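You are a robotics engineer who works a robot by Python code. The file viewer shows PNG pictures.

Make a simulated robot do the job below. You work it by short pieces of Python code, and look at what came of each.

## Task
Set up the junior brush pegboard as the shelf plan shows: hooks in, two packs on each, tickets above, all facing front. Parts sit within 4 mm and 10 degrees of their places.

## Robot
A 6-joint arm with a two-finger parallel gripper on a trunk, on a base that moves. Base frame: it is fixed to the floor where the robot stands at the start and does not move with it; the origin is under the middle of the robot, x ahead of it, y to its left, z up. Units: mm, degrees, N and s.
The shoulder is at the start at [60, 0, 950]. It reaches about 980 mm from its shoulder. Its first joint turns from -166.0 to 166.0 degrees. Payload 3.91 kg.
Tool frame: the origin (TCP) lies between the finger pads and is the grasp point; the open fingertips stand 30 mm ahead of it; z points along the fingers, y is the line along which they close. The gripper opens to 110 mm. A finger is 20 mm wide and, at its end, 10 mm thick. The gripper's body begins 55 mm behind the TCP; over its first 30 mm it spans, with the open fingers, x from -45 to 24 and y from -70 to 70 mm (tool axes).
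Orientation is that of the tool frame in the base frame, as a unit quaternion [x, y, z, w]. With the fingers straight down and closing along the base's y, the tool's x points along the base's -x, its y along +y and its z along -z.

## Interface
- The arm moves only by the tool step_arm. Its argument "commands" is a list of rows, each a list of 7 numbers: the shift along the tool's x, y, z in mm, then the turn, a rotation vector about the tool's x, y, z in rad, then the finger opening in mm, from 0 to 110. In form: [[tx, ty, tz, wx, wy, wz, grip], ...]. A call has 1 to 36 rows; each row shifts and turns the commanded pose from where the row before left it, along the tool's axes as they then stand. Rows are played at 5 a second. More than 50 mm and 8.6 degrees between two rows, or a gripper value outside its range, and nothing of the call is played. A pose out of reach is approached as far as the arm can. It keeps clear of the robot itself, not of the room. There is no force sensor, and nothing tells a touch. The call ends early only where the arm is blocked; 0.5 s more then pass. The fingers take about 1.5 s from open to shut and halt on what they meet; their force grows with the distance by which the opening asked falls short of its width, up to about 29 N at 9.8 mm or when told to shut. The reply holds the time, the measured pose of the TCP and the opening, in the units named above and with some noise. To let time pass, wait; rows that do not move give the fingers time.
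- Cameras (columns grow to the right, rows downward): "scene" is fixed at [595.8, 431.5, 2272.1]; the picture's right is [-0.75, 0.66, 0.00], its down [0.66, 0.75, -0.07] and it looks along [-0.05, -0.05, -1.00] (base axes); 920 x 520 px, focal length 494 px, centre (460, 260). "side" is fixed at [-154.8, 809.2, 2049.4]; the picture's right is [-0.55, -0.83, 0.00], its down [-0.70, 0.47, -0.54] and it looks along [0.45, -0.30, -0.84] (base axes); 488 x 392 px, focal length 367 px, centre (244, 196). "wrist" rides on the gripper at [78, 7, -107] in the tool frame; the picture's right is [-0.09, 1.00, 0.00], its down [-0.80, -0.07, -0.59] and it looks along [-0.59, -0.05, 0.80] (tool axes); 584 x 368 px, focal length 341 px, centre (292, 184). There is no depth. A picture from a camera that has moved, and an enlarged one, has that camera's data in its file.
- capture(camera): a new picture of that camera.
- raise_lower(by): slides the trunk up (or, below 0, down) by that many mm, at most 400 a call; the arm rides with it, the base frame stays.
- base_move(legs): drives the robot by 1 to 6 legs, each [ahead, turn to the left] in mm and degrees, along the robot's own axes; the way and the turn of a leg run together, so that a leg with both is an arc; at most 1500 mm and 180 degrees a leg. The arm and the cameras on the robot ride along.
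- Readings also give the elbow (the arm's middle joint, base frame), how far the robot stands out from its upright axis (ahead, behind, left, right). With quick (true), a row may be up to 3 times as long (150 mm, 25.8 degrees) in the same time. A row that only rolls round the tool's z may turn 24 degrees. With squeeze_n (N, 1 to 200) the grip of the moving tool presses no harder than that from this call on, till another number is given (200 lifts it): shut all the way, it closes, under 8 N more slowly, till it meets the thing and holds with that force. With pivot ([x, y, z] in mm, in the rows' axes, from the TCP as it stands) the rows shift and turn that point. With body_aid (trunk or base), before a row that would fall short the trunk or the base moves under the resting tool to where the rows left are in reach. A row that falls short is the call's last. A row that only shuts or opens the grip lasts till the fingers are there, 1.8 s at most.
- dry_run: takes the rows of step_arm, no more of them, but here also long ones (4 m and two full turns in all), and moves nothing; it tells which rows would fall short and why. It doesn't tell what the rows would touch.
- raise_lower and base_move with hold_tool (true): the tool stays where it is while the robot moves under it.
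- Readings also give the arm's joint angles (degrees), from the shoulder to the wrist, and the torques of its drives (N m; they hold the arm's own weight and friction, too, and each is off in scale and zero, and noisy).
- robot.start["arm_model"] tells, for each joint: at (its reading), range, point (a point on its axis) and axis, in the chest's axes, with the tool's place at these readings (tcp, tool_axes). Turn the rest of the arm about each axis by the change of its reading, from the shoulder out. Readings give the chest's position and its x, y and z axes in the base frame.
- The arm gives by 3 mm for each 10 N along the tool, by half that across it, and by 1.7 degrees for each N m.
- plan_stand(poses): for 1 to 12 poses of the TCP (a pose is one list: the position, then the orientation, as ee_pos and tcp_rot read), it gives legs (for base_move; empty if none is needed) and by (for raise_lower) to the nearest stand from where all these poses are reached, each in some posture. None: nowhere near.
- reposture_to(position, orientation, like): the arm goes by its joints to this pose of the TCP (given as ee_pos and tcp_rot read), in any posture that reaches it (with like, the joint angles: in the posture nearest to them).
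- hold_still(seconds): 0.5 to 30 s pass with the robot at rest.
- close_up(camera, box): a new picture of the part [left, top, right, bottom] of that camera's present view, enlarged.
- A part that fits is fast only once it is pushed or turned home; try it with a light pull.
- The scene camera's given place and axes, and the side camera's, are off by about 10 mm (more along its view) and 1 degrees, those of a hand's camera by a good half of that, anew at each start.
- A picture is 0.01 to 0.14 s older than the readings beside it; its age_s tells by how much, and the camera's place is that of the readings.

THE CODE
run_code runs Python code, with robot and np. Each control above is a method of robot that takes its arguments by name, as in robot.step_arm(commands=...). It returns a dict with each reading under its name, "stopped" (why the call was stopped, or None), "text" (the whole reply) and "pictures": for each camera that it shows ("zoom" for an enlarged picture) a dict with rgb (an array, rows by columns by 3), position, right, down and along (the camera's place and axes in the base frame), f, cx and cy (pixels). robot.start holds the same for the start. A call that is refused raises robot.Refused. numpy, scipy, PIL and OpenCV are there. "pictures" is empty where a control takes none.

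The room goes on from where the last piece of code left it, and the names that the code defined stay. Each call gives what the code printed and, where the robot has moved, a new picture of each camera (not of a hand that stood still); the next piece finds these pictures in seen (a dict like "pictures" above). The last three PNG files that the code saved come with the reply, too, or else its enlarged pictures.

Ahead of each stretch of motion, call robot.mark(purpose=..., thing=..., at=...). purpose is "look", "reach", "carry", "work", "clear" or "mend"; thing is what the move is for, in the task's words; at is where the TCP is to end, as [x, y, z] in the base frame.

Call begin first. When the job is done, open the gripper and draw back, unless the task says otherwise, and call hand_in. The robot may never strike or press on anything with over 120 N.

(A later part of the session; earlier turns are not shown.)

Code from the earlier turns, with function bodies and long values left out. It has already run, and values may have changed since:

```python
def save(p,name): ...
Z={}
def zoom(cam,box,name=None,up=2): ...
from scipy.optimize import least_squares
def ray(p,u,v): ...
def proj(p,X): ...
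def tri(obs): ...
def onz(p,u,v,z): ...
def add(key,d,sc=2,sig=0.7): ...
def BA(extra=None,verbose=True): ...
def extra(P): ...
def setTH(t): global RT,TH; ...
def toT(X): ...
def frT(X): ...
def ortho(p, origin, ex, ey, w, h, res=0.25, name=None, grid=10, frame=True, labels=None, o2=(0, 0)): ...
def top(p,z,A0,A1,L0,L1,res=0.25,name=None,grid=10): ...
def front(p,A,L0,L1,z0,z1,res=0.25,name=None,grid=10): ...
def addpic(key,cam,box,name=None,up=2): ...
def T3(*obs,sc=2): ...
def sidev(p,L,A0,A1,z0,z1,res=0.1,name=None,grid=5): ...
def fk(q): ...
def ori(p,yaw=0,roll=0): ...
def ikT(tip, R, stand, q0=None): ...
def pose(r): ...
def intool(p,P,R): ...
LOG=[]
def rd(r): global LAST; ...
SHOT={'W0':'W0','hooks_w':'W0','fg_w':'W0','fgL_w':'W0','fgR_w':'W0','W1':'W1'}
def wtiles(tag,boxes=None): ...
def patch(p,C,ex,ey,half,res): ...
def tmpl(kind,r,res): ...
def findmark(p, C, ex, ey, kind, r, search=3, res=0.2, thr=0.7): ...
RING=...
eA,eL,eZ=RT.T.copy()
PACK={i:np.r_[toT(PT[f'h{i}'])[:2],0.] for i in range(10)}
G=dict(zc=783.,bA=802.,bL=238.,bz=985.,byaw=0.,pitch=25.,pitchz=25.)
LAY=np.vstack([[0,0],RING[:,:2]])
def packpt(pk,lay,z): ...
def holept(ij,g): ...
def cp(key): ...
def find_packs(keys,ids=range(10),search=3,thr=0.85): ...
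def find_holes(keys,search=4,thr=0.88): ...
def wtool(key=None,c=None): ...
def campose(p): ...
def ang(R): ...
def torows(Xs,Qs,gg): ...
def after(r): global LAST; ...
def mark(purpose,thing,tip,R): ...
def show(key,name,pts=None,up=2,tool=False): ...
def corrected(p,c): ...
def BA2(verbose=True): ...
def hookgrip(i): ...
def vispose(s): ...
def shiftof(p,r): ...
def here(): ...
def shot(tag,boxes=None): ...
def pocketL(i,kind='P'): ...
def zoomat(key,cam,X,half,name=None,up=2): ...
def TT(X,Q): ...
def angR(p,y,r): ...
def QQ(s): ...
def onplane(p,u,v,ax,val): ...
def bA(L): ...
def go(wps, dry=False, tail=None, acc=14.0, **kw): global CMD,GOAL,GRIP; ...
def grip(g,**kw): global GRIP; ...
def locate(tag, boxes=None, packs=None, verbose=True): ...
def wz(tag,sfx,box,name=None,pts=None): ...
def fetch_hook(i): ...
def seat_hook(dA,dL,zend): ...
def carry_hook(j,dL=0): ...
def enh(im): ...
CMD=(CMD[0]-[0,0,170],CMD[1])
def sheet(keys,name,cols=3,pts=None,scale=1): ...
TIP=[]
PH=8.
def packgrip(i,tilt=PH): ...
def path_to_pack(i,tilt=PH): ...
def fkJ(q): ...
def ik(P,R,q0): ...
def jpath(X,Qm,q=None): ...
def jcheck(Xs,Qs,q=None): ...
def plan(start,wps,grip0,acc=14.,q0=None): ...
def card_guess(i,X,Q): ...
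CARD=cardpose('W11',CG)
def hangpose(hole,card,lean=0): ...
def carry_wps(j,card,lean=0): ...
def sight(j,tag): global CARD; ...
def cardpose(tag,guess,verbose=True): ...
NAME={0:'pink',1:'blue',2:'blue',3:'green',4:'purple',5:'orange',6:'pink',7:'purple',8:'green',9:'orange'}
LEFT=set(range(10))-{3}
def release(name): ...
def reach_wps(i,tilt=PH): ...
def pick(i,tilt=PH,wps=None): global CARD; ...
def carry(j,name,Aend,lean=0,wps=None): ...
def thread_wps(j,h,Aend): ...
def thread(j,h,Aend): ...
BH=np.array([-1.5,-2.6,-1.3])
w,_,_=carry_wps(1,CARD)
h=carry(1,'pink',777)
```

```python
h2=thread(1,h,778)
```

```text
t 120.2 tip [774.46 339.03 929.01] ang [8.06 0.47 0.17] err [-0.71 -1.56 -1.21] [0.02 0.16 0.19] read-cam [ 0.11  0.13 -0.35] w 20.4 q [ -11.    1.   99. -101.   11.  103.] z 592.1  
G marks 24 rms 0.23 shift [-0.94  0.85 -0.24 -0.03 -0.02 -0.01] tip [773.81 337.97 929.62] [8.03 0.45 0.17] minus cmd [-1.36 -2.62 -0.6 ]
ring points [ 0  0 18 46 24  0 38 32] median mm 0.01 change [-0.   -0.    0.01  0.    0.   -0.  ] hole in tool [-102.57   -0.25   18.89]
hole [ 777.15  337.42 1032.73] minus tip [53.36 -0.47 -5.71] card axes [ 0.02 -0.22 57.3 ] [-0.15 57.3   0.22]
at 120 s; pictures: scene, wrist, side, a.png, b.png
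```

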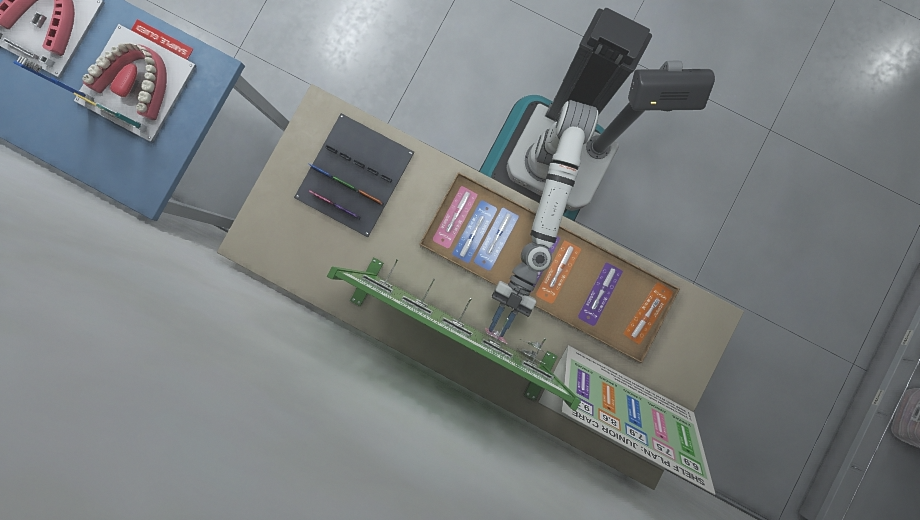

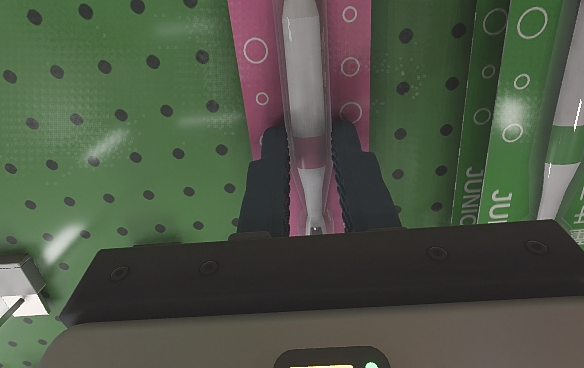

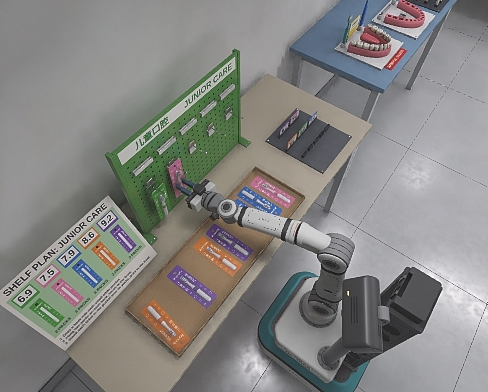

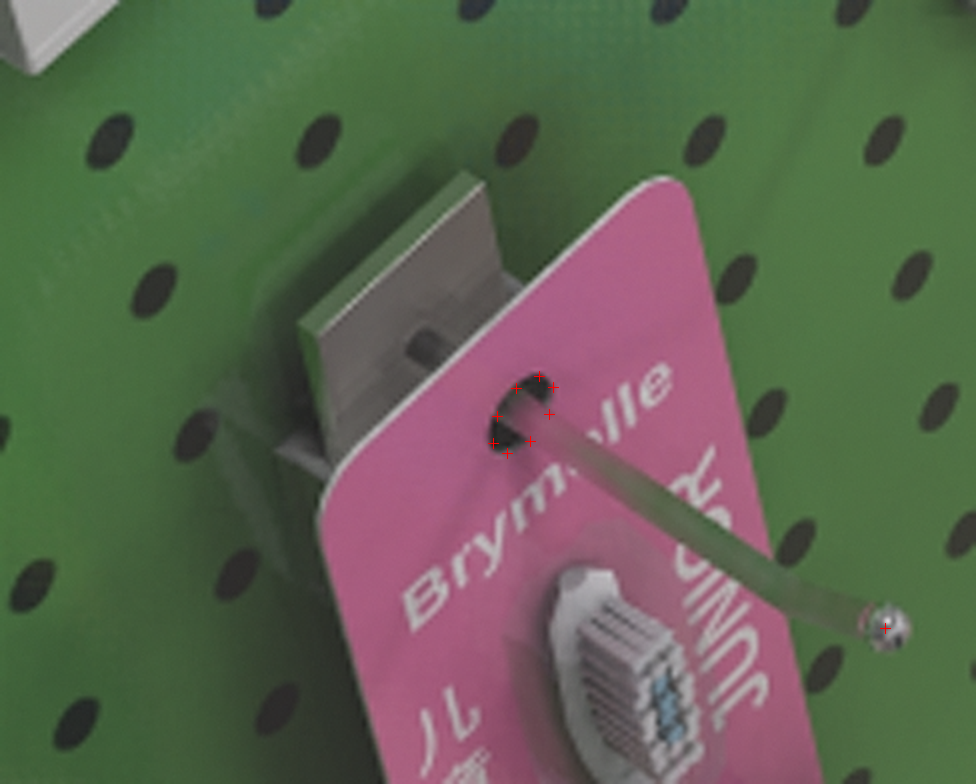

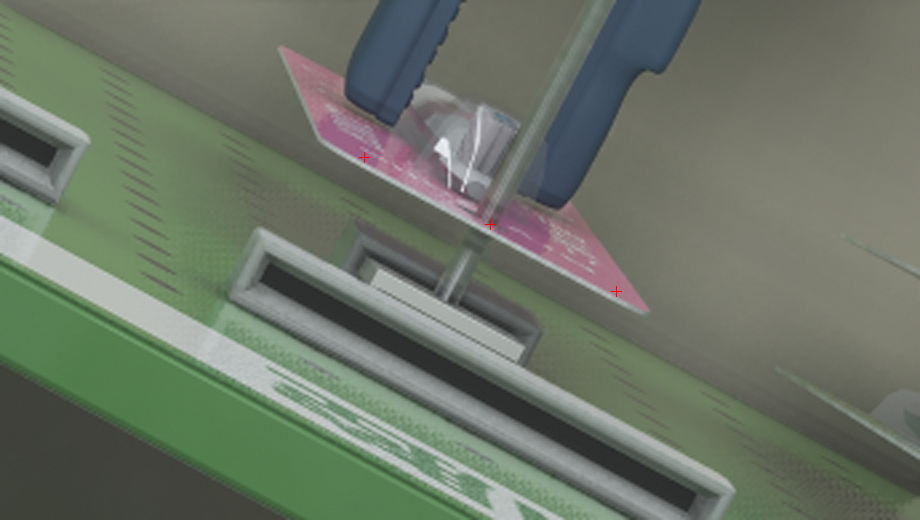

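```python
BT=np.array([-0.8,-2.4,0.3])
def reach_wps(i,tilt=PH):
    C=CMD[0].copy();g,R=packgrip(i,tilt);g=g-BT
    return [dict(p=[686,C[1],C[2]+2],R=ori(ang(CMD[1])[0]+5),g=33,v=26,b=25),dict(p=[605,g[1]+(C[1]-g[1])*.6,895],R=ori(52),b=70),dict(p=g+[4,0,48],R=R,b=25),dict(p=g+[0,0,14],R=R,v=20)]
go(reach_wps(0),dry=True)
release('pink');pick(0)
```

```text
joints min [ -14.  -13.   79. -101.   12.  -23.    0.] max [ 24.   5. 107.   4. 102. 103.   0.] step [ 4.  3.  4. 14. 10. 14.  0.] end [ 24.   5.  84.  -3.  99. -23.   0.] rows 20
every row is in reach
t 121.0 tip [774.31 339.09 928.79] ang [8.07 0.47 0.17] err [-0.86 -1.5  -1.43] [0.02 0.17 0.19] read-cam [ 0.07  0.14 -0.38] w 31.2 q [ -11.    1.   99. -101.   11.  103.] z 592.2  
t 125.5 tip [503.83  80.69 799.87] ang [98.02  0.1   0.27] err [-1.84 -1.12 -0.67] [0.27 0.02 0.21] read-cam [-0.29  0.02 -0.28] w 33.1 q [ 24.   4.  85.  -3.  98. -24.] z 592.2  
A0 marks 3 rms 0.05 shift [ 0.06  0.84 -0.17 -0.    0.   -0.  ] tip [504.51  80.7  800.42] [98.02  0.1   0.27] minus cmd [-1.16 -1.11 -0.12]
t 127.8 tip [504.08  77.96 797.06] ang [97.28 -0.35 -0.94] err [-1.95 -2.57 10.1 ] [-0.95 -0.71 -0.24] read-cam [-0.03 -0.38 -0.03] w 0.0 q [ 24.   4.  85.  -4.  97. -23.] z 593.1  
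too few ring points 5
at 128 s; pictures: scene, wrist, side, c.png
```

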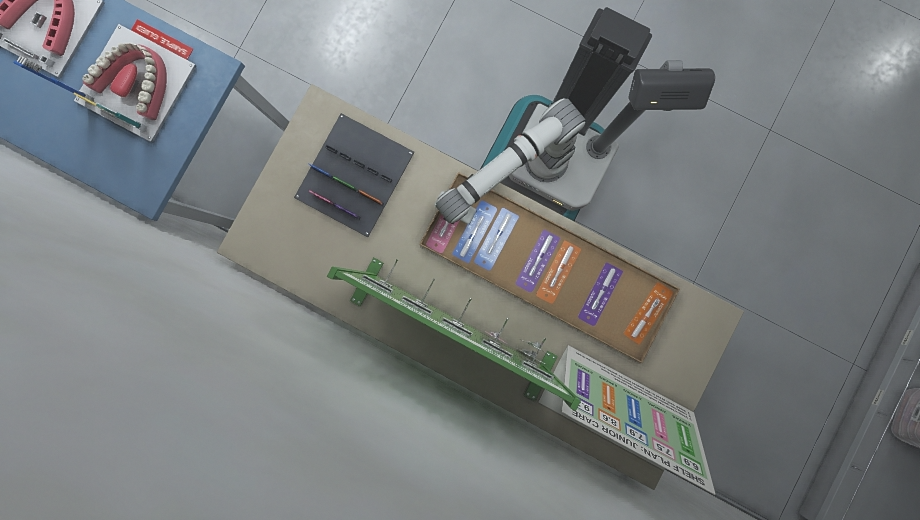

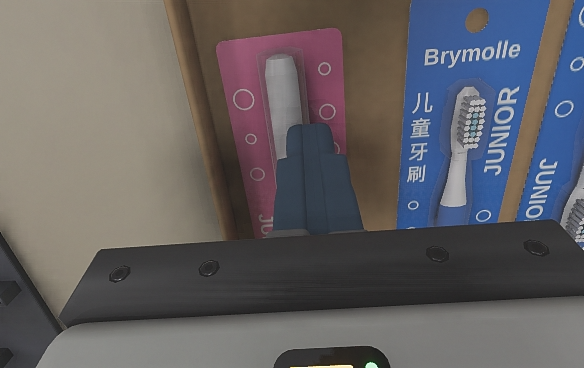

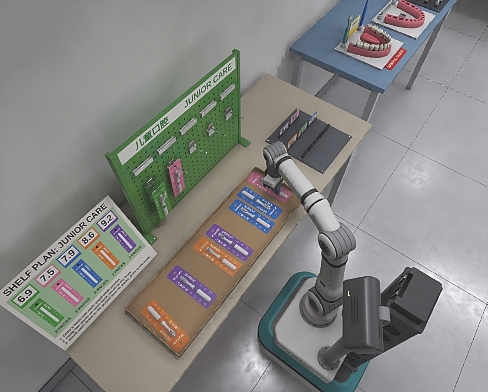

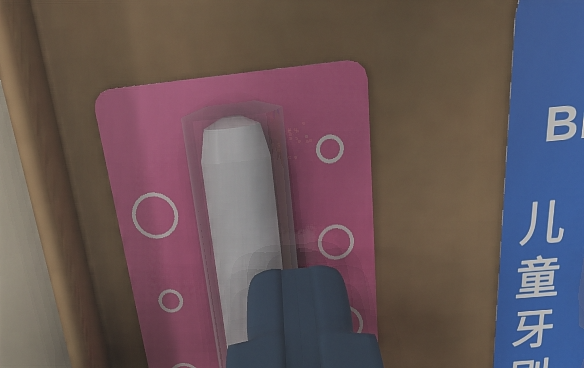

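```python
show('A0','a.png',[frT(packpt(PACK[i],LAY[j],G['zc'])) for i in (0,1) for j in range(8)])
zoomat('tmp_s','side',[540,75,790],30,'b.png',2);zoomat('tmp_c','scene',[560,75,790],36,'c.png',1)
print(LAST['joint torques'],LOG[-2]['joint torques'],LAST['text'])
```

```text
[-1.16, -0.52, -0.08, 0.62, 1.43, 0.01, -0.06] [0.0, -12.03, 0.29, -8.65, -0.13, 0.13, 0.09] t: 127.8
ee_pos: [450.2, 247.5, 826.8]
tcp_rot: [-0.169, 0.984, -0.019, -0.06]
gripper_width: 0.0
joint angles: [23.8, 4.2, 0.0, 85.4, -3.8, 96.8, -23.1]
joint torques: [-1.16, -0.52, -0.08, 0.62, 1.43, 0.01, -0.06]
elbow: [104.4, 281.5, 989.0]
joints allow a turn about the tool's z of: [190.0, -140.0]
trunk travel left (down, up): [-15.0, 595.0]
robot x, y, heading: [-19.6, 265.6, 20.3]
stands out: [514.0, 260.0, 276.0, 263.0]
chest position: [-17.7, 264.9, 593.1]
chest axes: [[0.9366, 0.3503, 0.0015], [-0.3503, 0.9366, -0.0001], [-0.0014, -0.0004, 1.0]]
at 128 s; pictures: a.png, b.png, c.png
```

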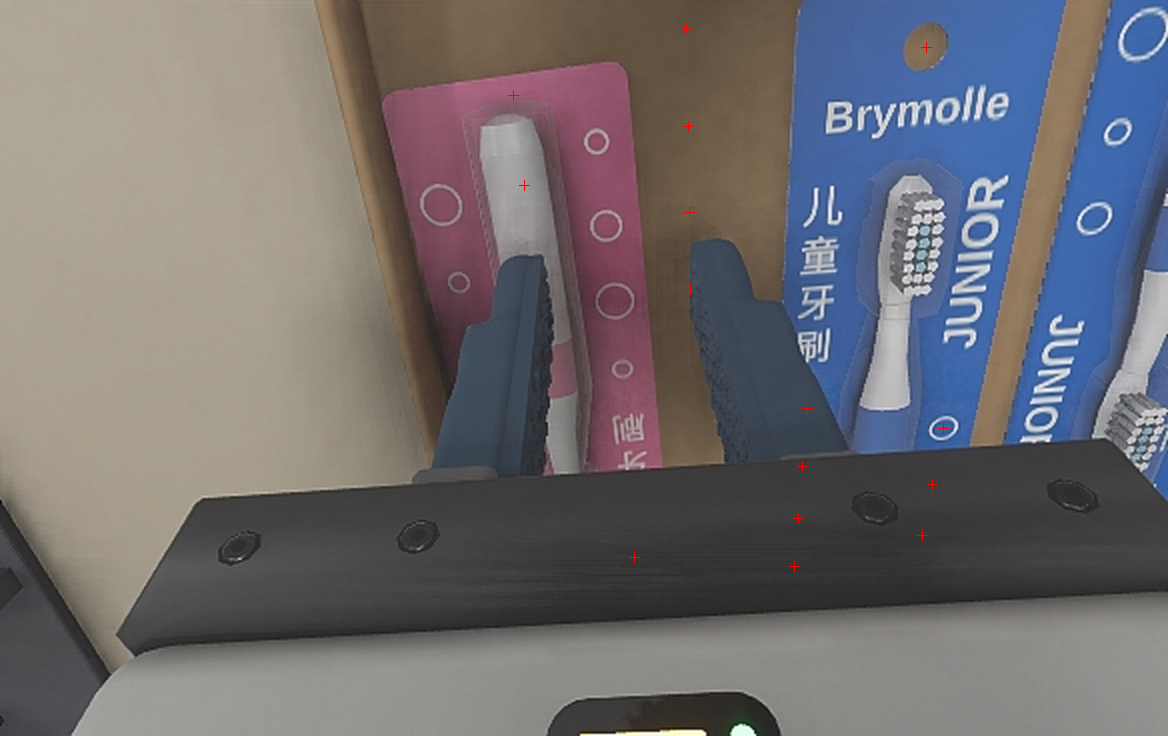

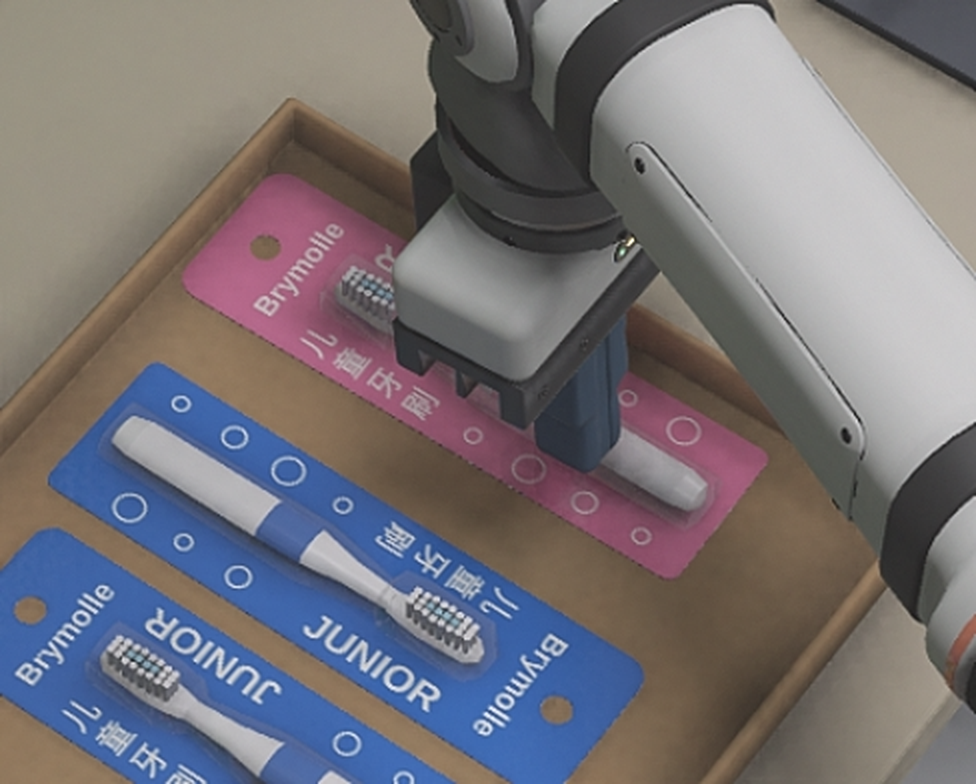

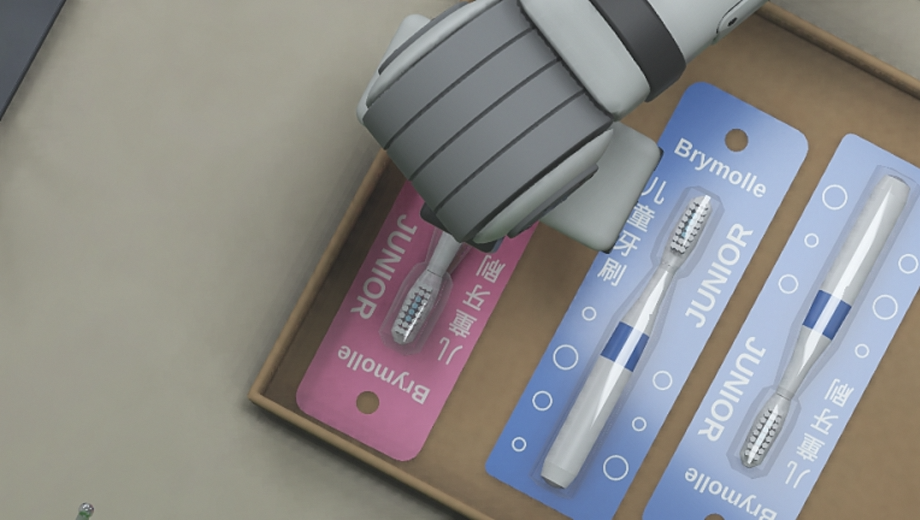

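```python
def refit_pack(i,keys,search=4):
    for it in range(2):
        ob=[]
        for k in keys:
            p=cp(k)
            for j in range(8):
                m=findmark(p,frT(packpt(PACK[i],LAY[j],G['zc'])),eA,eL,'ring' if j else 'hole',RING[j-1,2] if j else 4.7,search if it==0 else 1.5,thr=0.85)
                if m is not None:ob.append((j,toT(m[2])[:2]))
        if len({o[0] for o in ob})<3:print('pack',i,'not found',[o[0] for o in ob]);return False
        s=least_squares(lambda x:np.concatenate([packpt(x,LAY[j],0)[:2]-p for j,p in ob]),PACK[i],loss='soft_l1',f_scale=.3);PACK[i]=s.x
    print('pack',i,PACK[i],'marks',len(ob),'max res',np.abs(s.fun).max().round(2));return np.abs(s.fun).max()<1
hh=onplane('tmp_c',367,402,2,G['zc']);r4=onplane('tmp_s',641/2,536/2,2,G['zc']);d=hh-r4
PACK[0]=np.r_[hh[:2],np.degrees(np.arctan2(d[1],d[0])-np.arctan2(-LAY[4,1],-LAY[4,0]))];print(PACK[0])
refit_pack(0,['tmp_c','tmp_s'])
g,R=packgrip(0);print(g)
C=CMD[0].copy();mark('mend','pink pack',g,R)
go([dict(p=C+[0,0,24],g=0,v=12,b=5),dict(p=g-BT+[0,0,22],R=R,g=33,v=8)],tail=[33])
X,Q=locate('A0',packs=[1,2]);refit_pack(0,[k for k in Z if SHOT.get(k)=='A0'])
show('A0','a.png',[frT(packpt(PACK[i],LAY[j],G['zc'])) for i in (0,1) for j in range(8)])
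```

```text
[630.82  68.16   0.65]
pack 0 [630.79  68.35   0.69] marks 8 max res 0.15
[527.79  67.12 786.84]
t 129.4 tip [526.91  67.71 808.66] ang [98.09  0.65  0.16] err [-1.69 -1.81  0.11] [ 0.16  0.09 -0.04] read-cam [-0.75 -0.95  0.35] w 32.5 q [ 24.   9.  78.  -3. 101. -25.] z 592.8  
A0 marks 4 rms 0.07 shift [-0.23  0.85  0.09 -0.   -0.    0.  ] tip [527.68  67.42 808.98] [98.09  0.65  0.16] minus cmd [-0.91 -2.1   0.44]
pack 0 [630.97  69.72   0.79] marks 8 max res 0.02
at 129 s; pictures: scene, wrist, side, a.png
```

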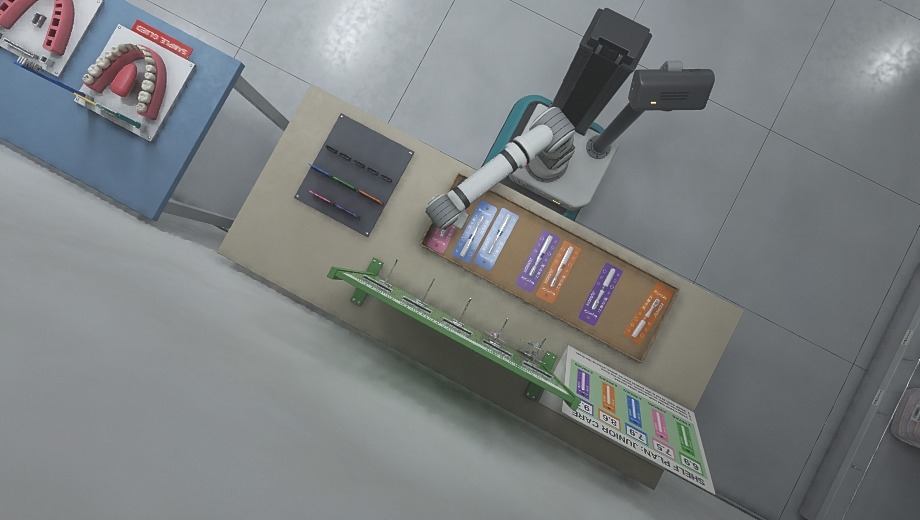

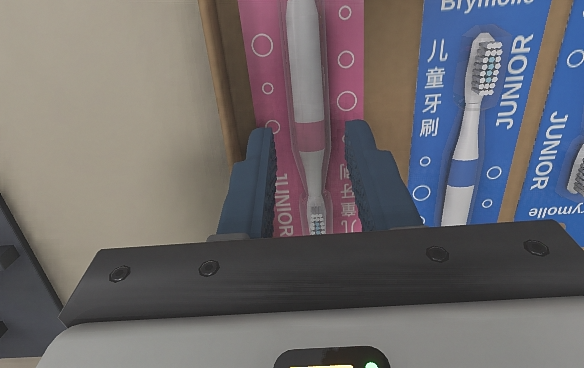

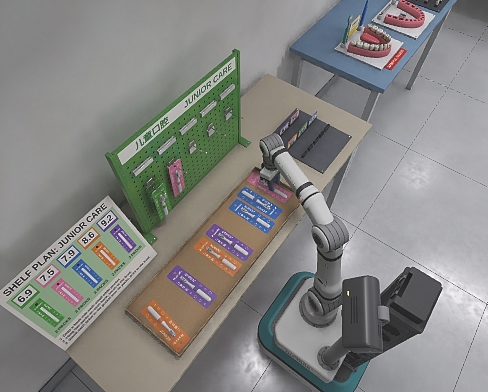

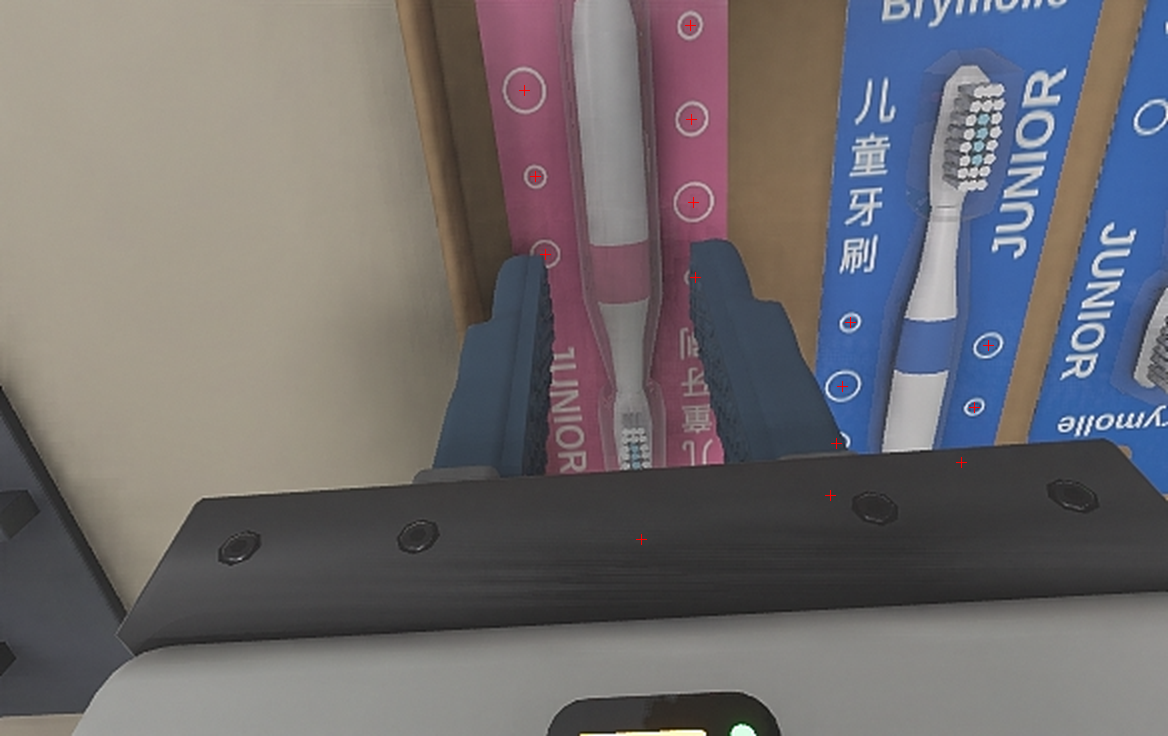

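```python
def finish_pick(i,X,tilt=PH):
    global CARD
    g,R=packgrip(i,tilt);b=X-CMD[0];mark('reach',NAME[i]+' pack',g,R)
    assert np.linalg.norm((g-X)[:2])<5
    go([dict(p=g-b+[0,0,8],R=R,g=31,v=9,b=3),dict(p=g-b,R=R,g=29,v=9)])
    Xn,_=here();assert Xn[2]-g[2]<3.5,'hand stopped high'
    r=grip(0);assert 17<r['gripper_width']<22
    LEFT.discard(i);CARD=cardpose(f'B{i}',card_guess(i,g,R))
    addpic('tmp','wrist',[187,0,427,170]);show('tmp','c.png',up=1)
def pick(i,tilt=PH,wps=None):
    g,R=packgrip(i,tilt);mark('reach',NAME[i]+' pack',g,R)
    go(wps or reach_wps(i,tilt))
    X,Q=locate(f'A{i}',packs=[k for k in LEFT if abs(k-i)<3])
    if not refit_pack(i,[k for k in Z if SHOT.get(k)==f'A{i}']):raise RuntimeError('pack is not where it was')
    finish_pick(i,X,tilt)
finish_pick(0,X)
```

```text
t 130.4 tip [527.43  69.49 786.51] ang [97.94  0.6  -0.3 ] err [-1.47 -0.9   0.11] [-0.3  -0.06 -0.19] read-cam [ 0.12 -0.15 -0.22] w 28.7 q [ 24.   8.  82.  -4.  97. -24.] z 592.9  
t 131.8 tip [527.28  69.74 786.65] ang [97.87  0.67  0.24] err [-1.61 -0.64  0.25] [ 0.24 -0.13 -0.13] read-cam [ 0.22 -0.42 -0.37] w 20.0 q [ 24.   8.  82.  -3.  97. -24.] z 592.8  
ring points [ 0  0 20 47 24  0 38 32] median mm 0.008 change [-0.16 -0.16  0.12 -0.2   0.05 -0.14] hole in tool [-102.57   -0.4    18.74]
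at 132 s; pictures: scene, wrist, side, c.png
```

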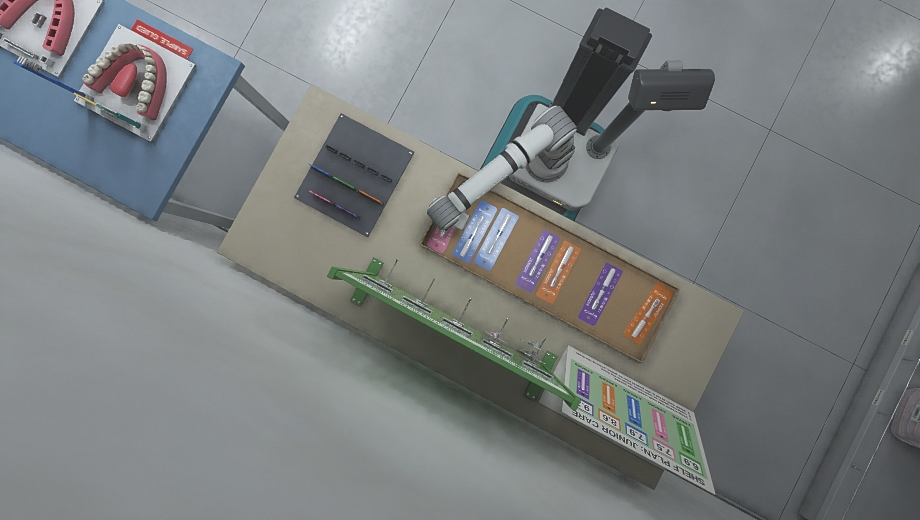

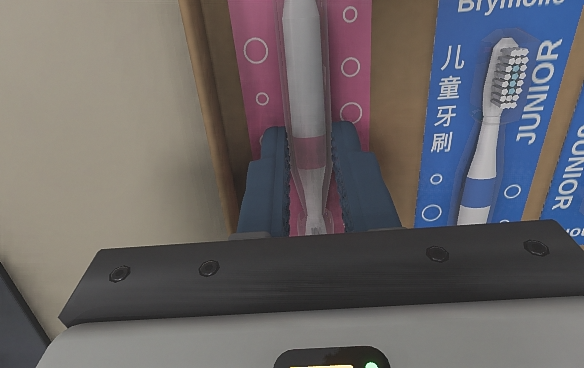

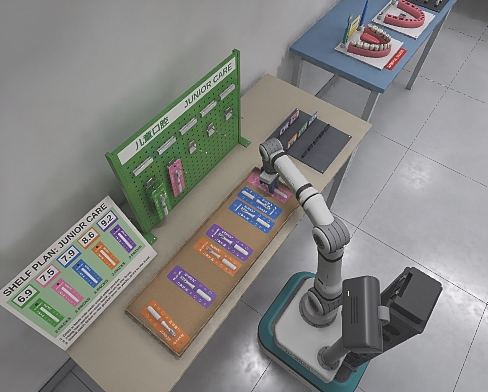

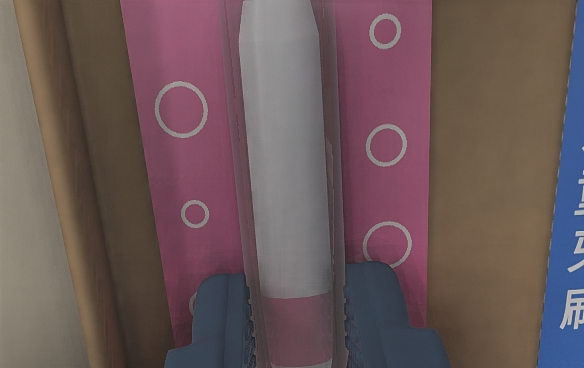

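```python
def carry_wps(j,card,lean=0):
    g,R=CMD;pre,RH=hangpose(TIP[j]+[-12,0,0.4],card,lean);pre=pre-BH
    return [dict(p=g+[0,0,38],R=R,g=0,v=18,b=15),dict(p=[595,g[1]+(pre[1]-g[1])*.6,892],R=ori(52),b=70),dict(p=pre+[-28,0,0],R=RH,b=22),dict(p=pre,R=RH,v=14)],pre,RH
BH=np.array([-1.6,-2.2,-1.3])
w,_,_=carry_wps(1,CARD);go(w,dry=True)
h=carry(1,'pink',754)
```

```text
joints min [-14. -15.  77. -96.  14. -25.   0.] max [ 24.   9. 110.   5. 101.  98.   0.] step [ 4.  4.  3. 14. 10. 14.  0.] end [-13.  -8. 108. -96.  14.  98.   0.] rows 20
every row is in reach
t 136.4 tip [708.72 339.27 936.08] ang [ 7.97  0.11 -0.14] err [-1.63 -0.97 -0.92] [ 0.    0.01 -0.09] read-cam [ 0.31 -0.34 -0.82] w 20.0 q [-14.  -8. 108. -96.  14.  98.] z 592.7  
G marks 42 rms 0.27 shift [-0.69  0.44 -0.51 -0.04  0.01 -0.12] tip [708.02 338.55 936.24] [ 7.94  0.05 -0.25] minus cmd [-2.33 -1.69 -0.76]
ring points [ 0  0 18 48 24  0 38 32] median mm 0.01 change [-0.02 -0.02 -0.   -0.13 -0.02 -0.06] hole in tool [-102.58   -0.53   18.69]
hole [ 710.98  338.47 1039.4 ] minus tip [-12.81   0.57   0.96] card axes [-0.04  0.05 57.3 ] [ 0.28 57.3  -0.05]
at 136 s; pictures: scene, wrist, side, a.png, b.png
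```

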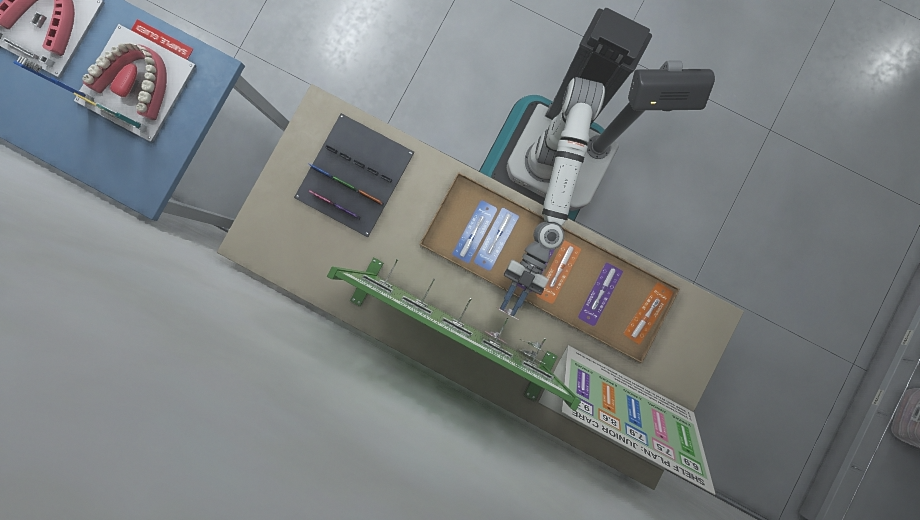

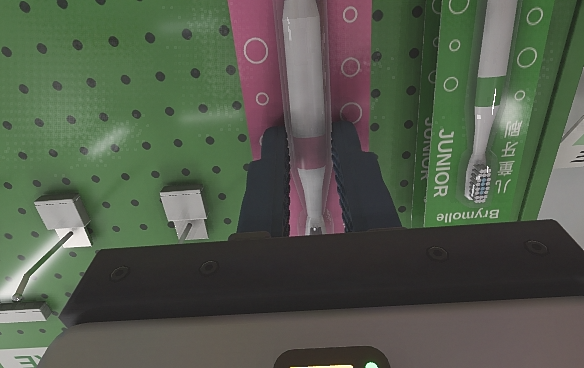

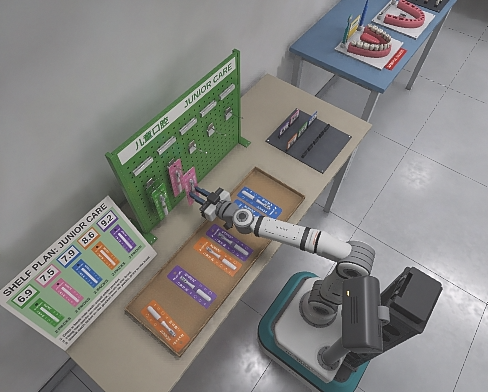

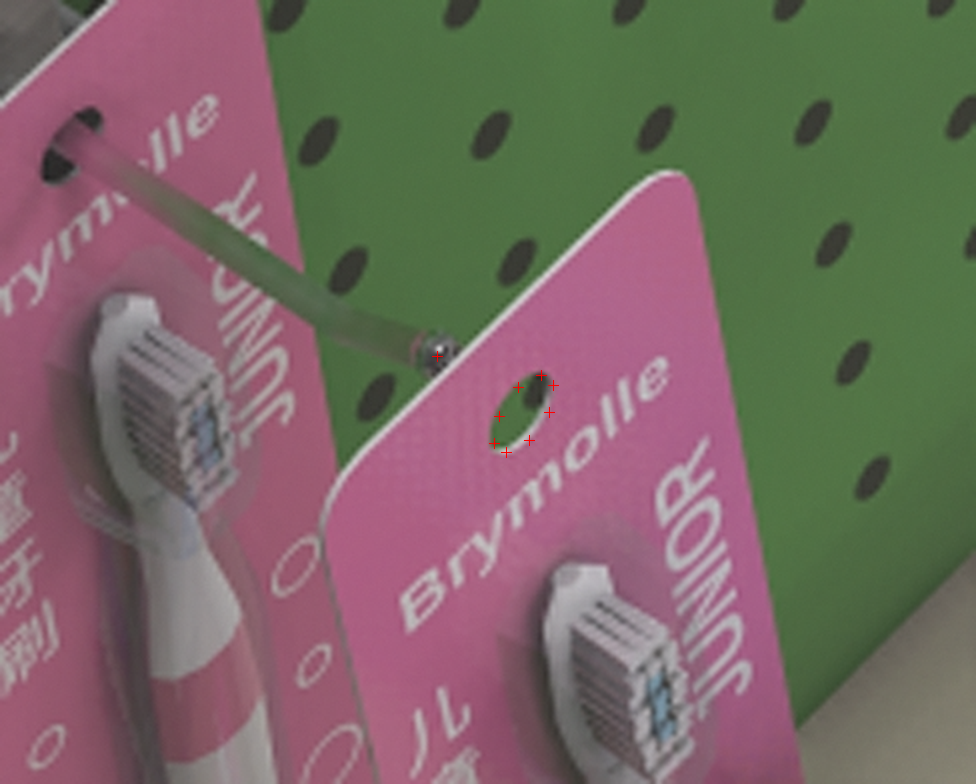

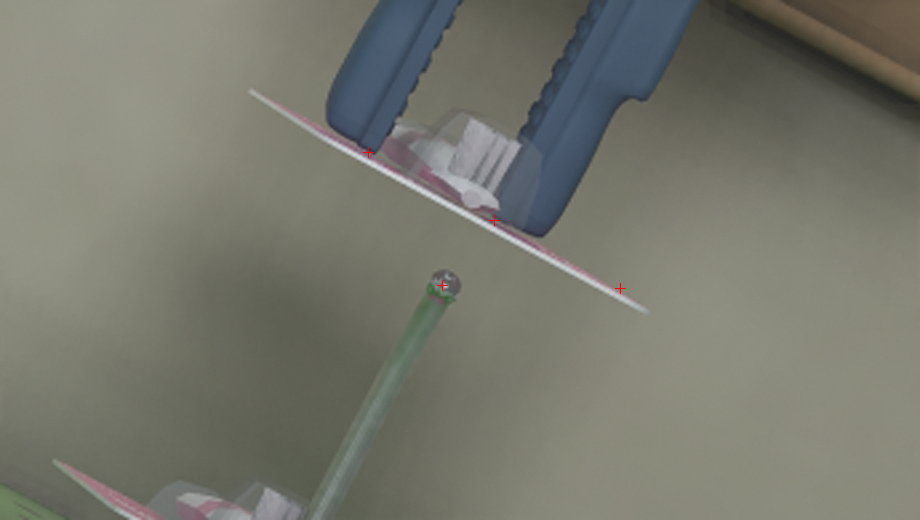

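```python
h2=thread(1,h-[0,0.3,0],754)
```

```text
t 138.6 tip [749.58 338.54 928.7 ] ang [ 7.82 -0.04 -0.13] err [-2.29 -1.48  0.55] [ 0.   -0.14 -0.24] read-cam [-0.04 -0.17  0.3 ] w 20.0 q [ -12.   -2.  103. -104.   13.  106.] z 592.8  
G marks 37 rms 0.2 shift [-0.68 -1.2  -0.73  0.01  0.07 -0.09] tip [749.51 338.17 927.22] [ 7.82 -0.01 -0.24] minus cmd [-2.36 -1.85 -0.94]
ring points [ 0  0 18 48 24  0 38 32] median mm 0.01 change [-0.01  0.    0.    0.01  0.    0.01] hole in tool [-102.59   -0.52   18.69]
hole [ 752.27  338.09 1030.4 ] minus tip [28.48  0.2  -8.04] card axes [-0.15  0.05 57.3 ] [ 0.34 57.3  -0.05]
at 139 s; pictures: scene, wrist, side, a.png, b.png
```

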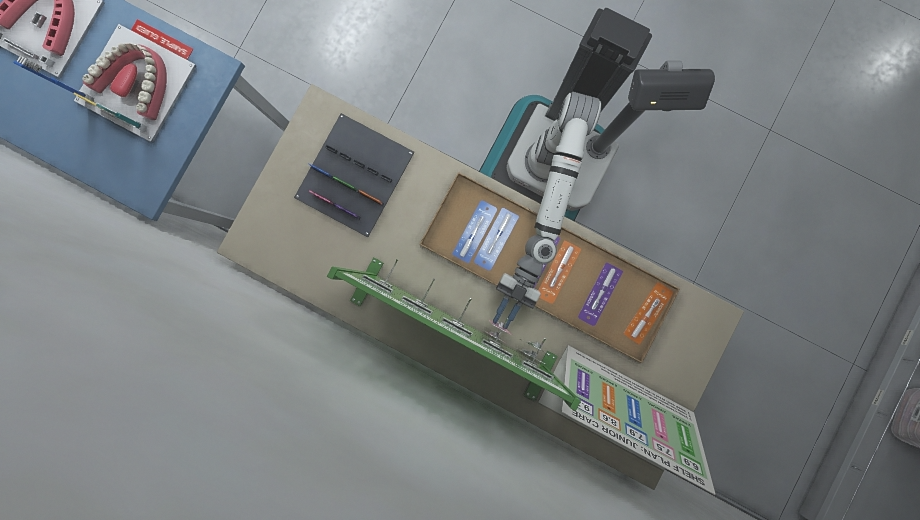

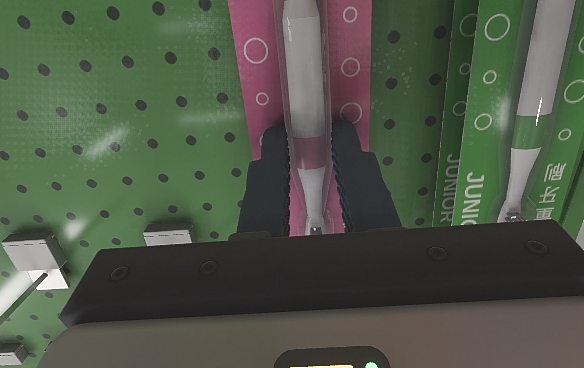

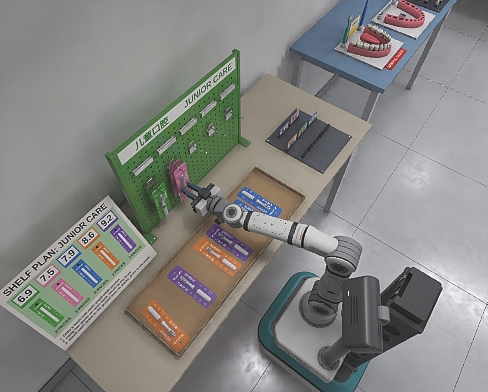

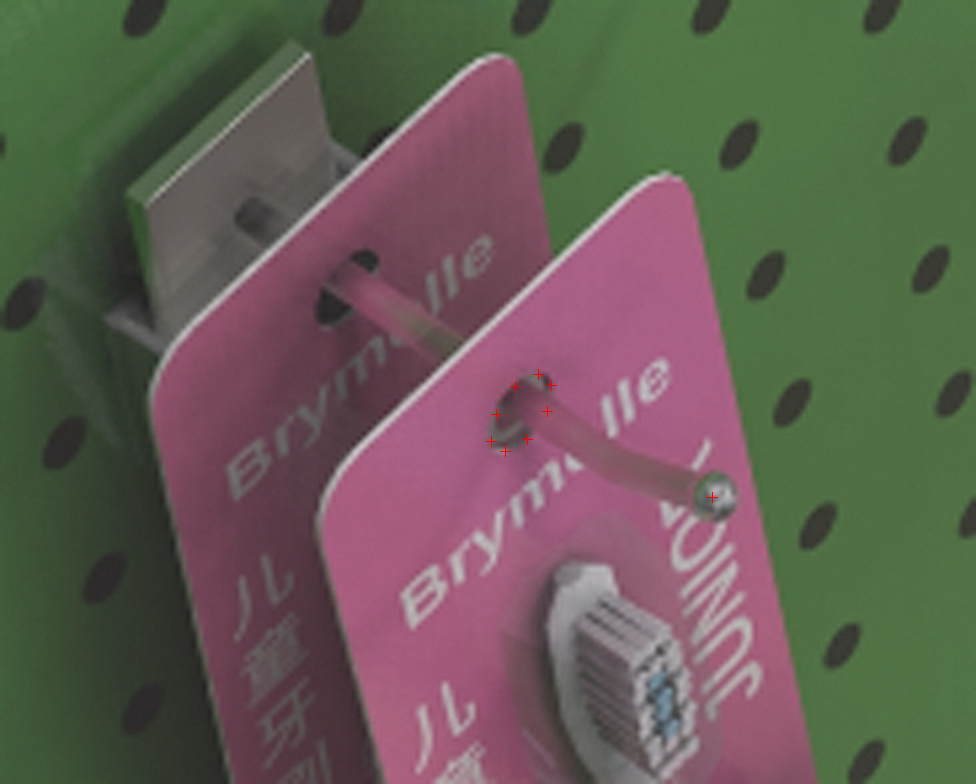

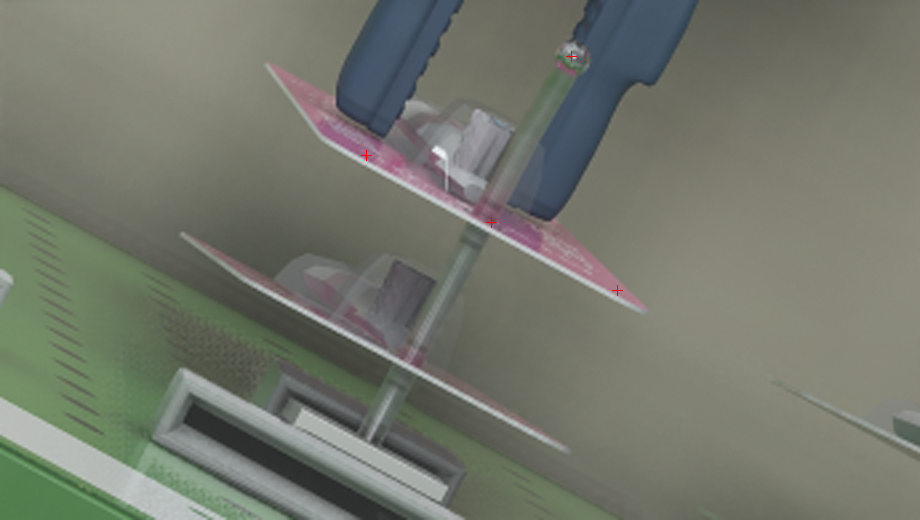

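```python
def precheck(i):
    c=packpt(PACK[i],np.array([-80,0.]),G['zc']);zoomat('pc_c','scene',c,42);zoomat('pc_s','side',c,32);return refit_pack(i,['pc_c','pc_s'])
assert precheck(2)
BT=np.array([-1.0,-2.0,0.4])
go(reach_wps(2,15),dry=True)
release('pink');pick(2,15)
```

```text
pack 2 [608.18 221.65  -0.12] marks 8 max res 0.03
joints min [ -14.  -13.   80. -103.   12.   -4.    0.] max [  5.   4. 107.   0. 108. 105.   0.] step [ 2.  2.  4. 13.  9. 13.  0.] end [  5.   4.  86.  -1. 105.  -4.   0.] rows 21
every row is in reach
t 139.1 tip [749.98 339.88 926.26] ang [ 7.83  0.01 -0.21] err [-1.89 -0.14 -1.89] [-0.08 -0.12 -0.19] read-cam [-0.08  0.01  0.04] w 31.1 q [ -12.   -2.  104. -105.   13.  107.] z 592.7  
t 144.0 tip [503.88 222.35 802.2 ] ang [104.92   0.17   0.31] err [-2.3  -1.52  0.56] [ 0.31 -0.08  0.29] read-cam [ 0.19 -0.31 -0.48] w 32.0 q [  5.   3.  86.  -1. 105.  -4.] z 592.8  
A2 marks 6 rms 0.83 shift [ 0.2   0.96  0.9  -0.   -0.08  0.03] tip [505.12 222.21 801.7 ] [104.92   0.11   0.24] minus cmd [-1.07 -1.66  0.06]
pack 2 [608.17 221.51  -0.11] marks 10 max res 0.02
t 144.9 tip [504.91 221.34 787.71] ang [104.94   0.04   0.12] err [-1.33 -2.03 -0.27] [ 0.12 -0.06  0.15] read-cam [-0.04  0.52  0.  ] w 29.4 q [  5.   3.  89.  -1. 103.  -5.] z 592.8  
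t 146.2 tip [504.66 221.72 788.4 ] ang [104.88   0.12   0.05] err [-1.58 -1.65  0.43] [ 0.05 -0.12  0.23] read-cam [-0.31  0.17 -0.28] w 20.3 q [  5.   3.  89.  -1. 103.  -4.] z 592.8  
ring points [ 0  0 24 44 24  0 39 30] median mm 0.008 change [ 0.46 -0.15  0.35 -0.17  0.02  0.12] hole in tool [-100.1     0.06    7.68]
at 146 s; pictures: scene, wrist, side, c.png
```

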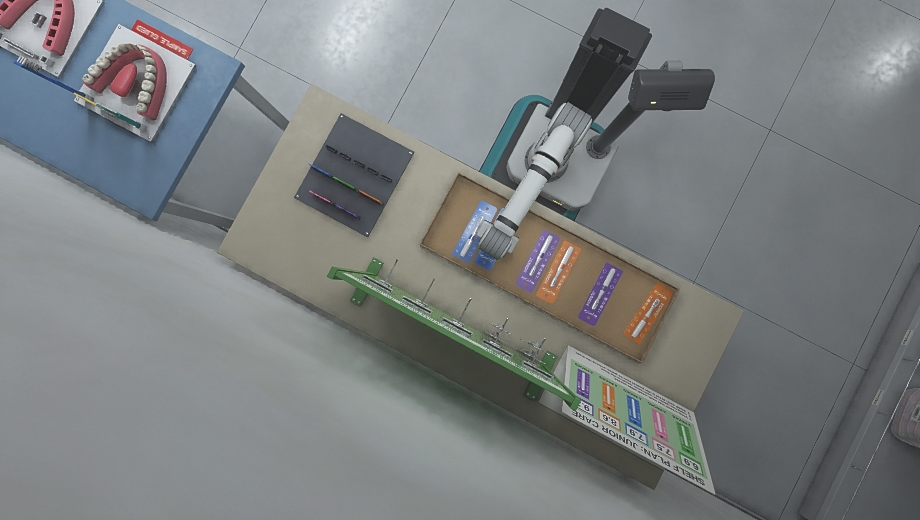

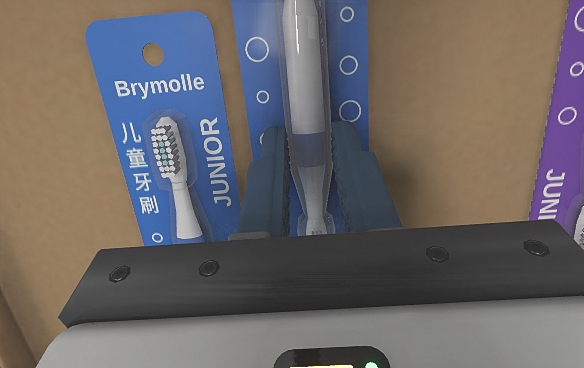

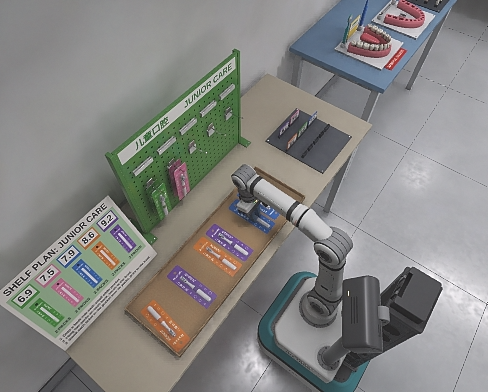

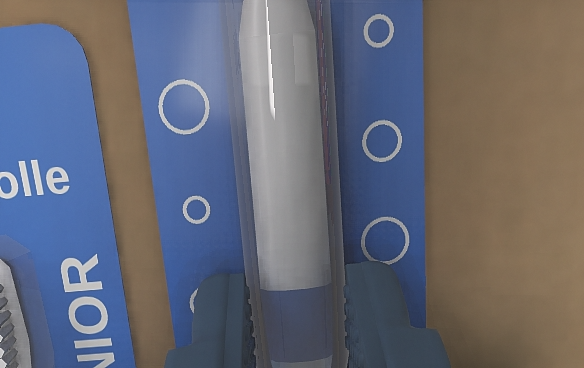

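```python
BH=np.array([-1.8,-1.8,-1.1])
w,_,_=carry_wps(2,CARD);go(w,dry=True)
h=carry(2,'blue',777)
```

```text
joints min [  4. -14.  82.  -1.  10. -20.   0.] max [  5.   4. 106.  20. 107.  -4.   0.] step [ 0.  2.  3.  6. 10.  6.  0.] end [  4.  -9. 104.  20.  10. -20.   0.] rows 17
every row is in reach
t 150.2 tip [707.49 233.62 937.21] ang [15.15 -0.07  0.27] err [-1.73 -1.32 -0.47] [ 0.15  0.17 -0.24] read-cam [ 0.11  0.18 -0.34] w 20.3 q [  4.  -9. 104.  19.  11. -19.] z 592.8  
G marks 58 rms 0.19 shift [-1.22 -1.05 -0.53  0.    0.02 -0.03] tip [707.34 232.57 935.92] [15.15 -0.06  0.24] minus cmd [-1.87 -2.37 -1.77]
ring points [ 0  0 21 44 24  0 39 30] median mm 0.008 change [-0.03  0.01  0.03  0.05 -0.01 -0.14] hole in tool [-100.12   -0.18    7.69]
hole [ 711.98  231.97 1038.39] minus tip [-11.74  -1.04  -0.26] card axes [ 0.17 -0.26 57.3 ] [ 0.18 57.3   0.25]
at 150 s; pictures: scene, wrist, side, a.png, b.png
```

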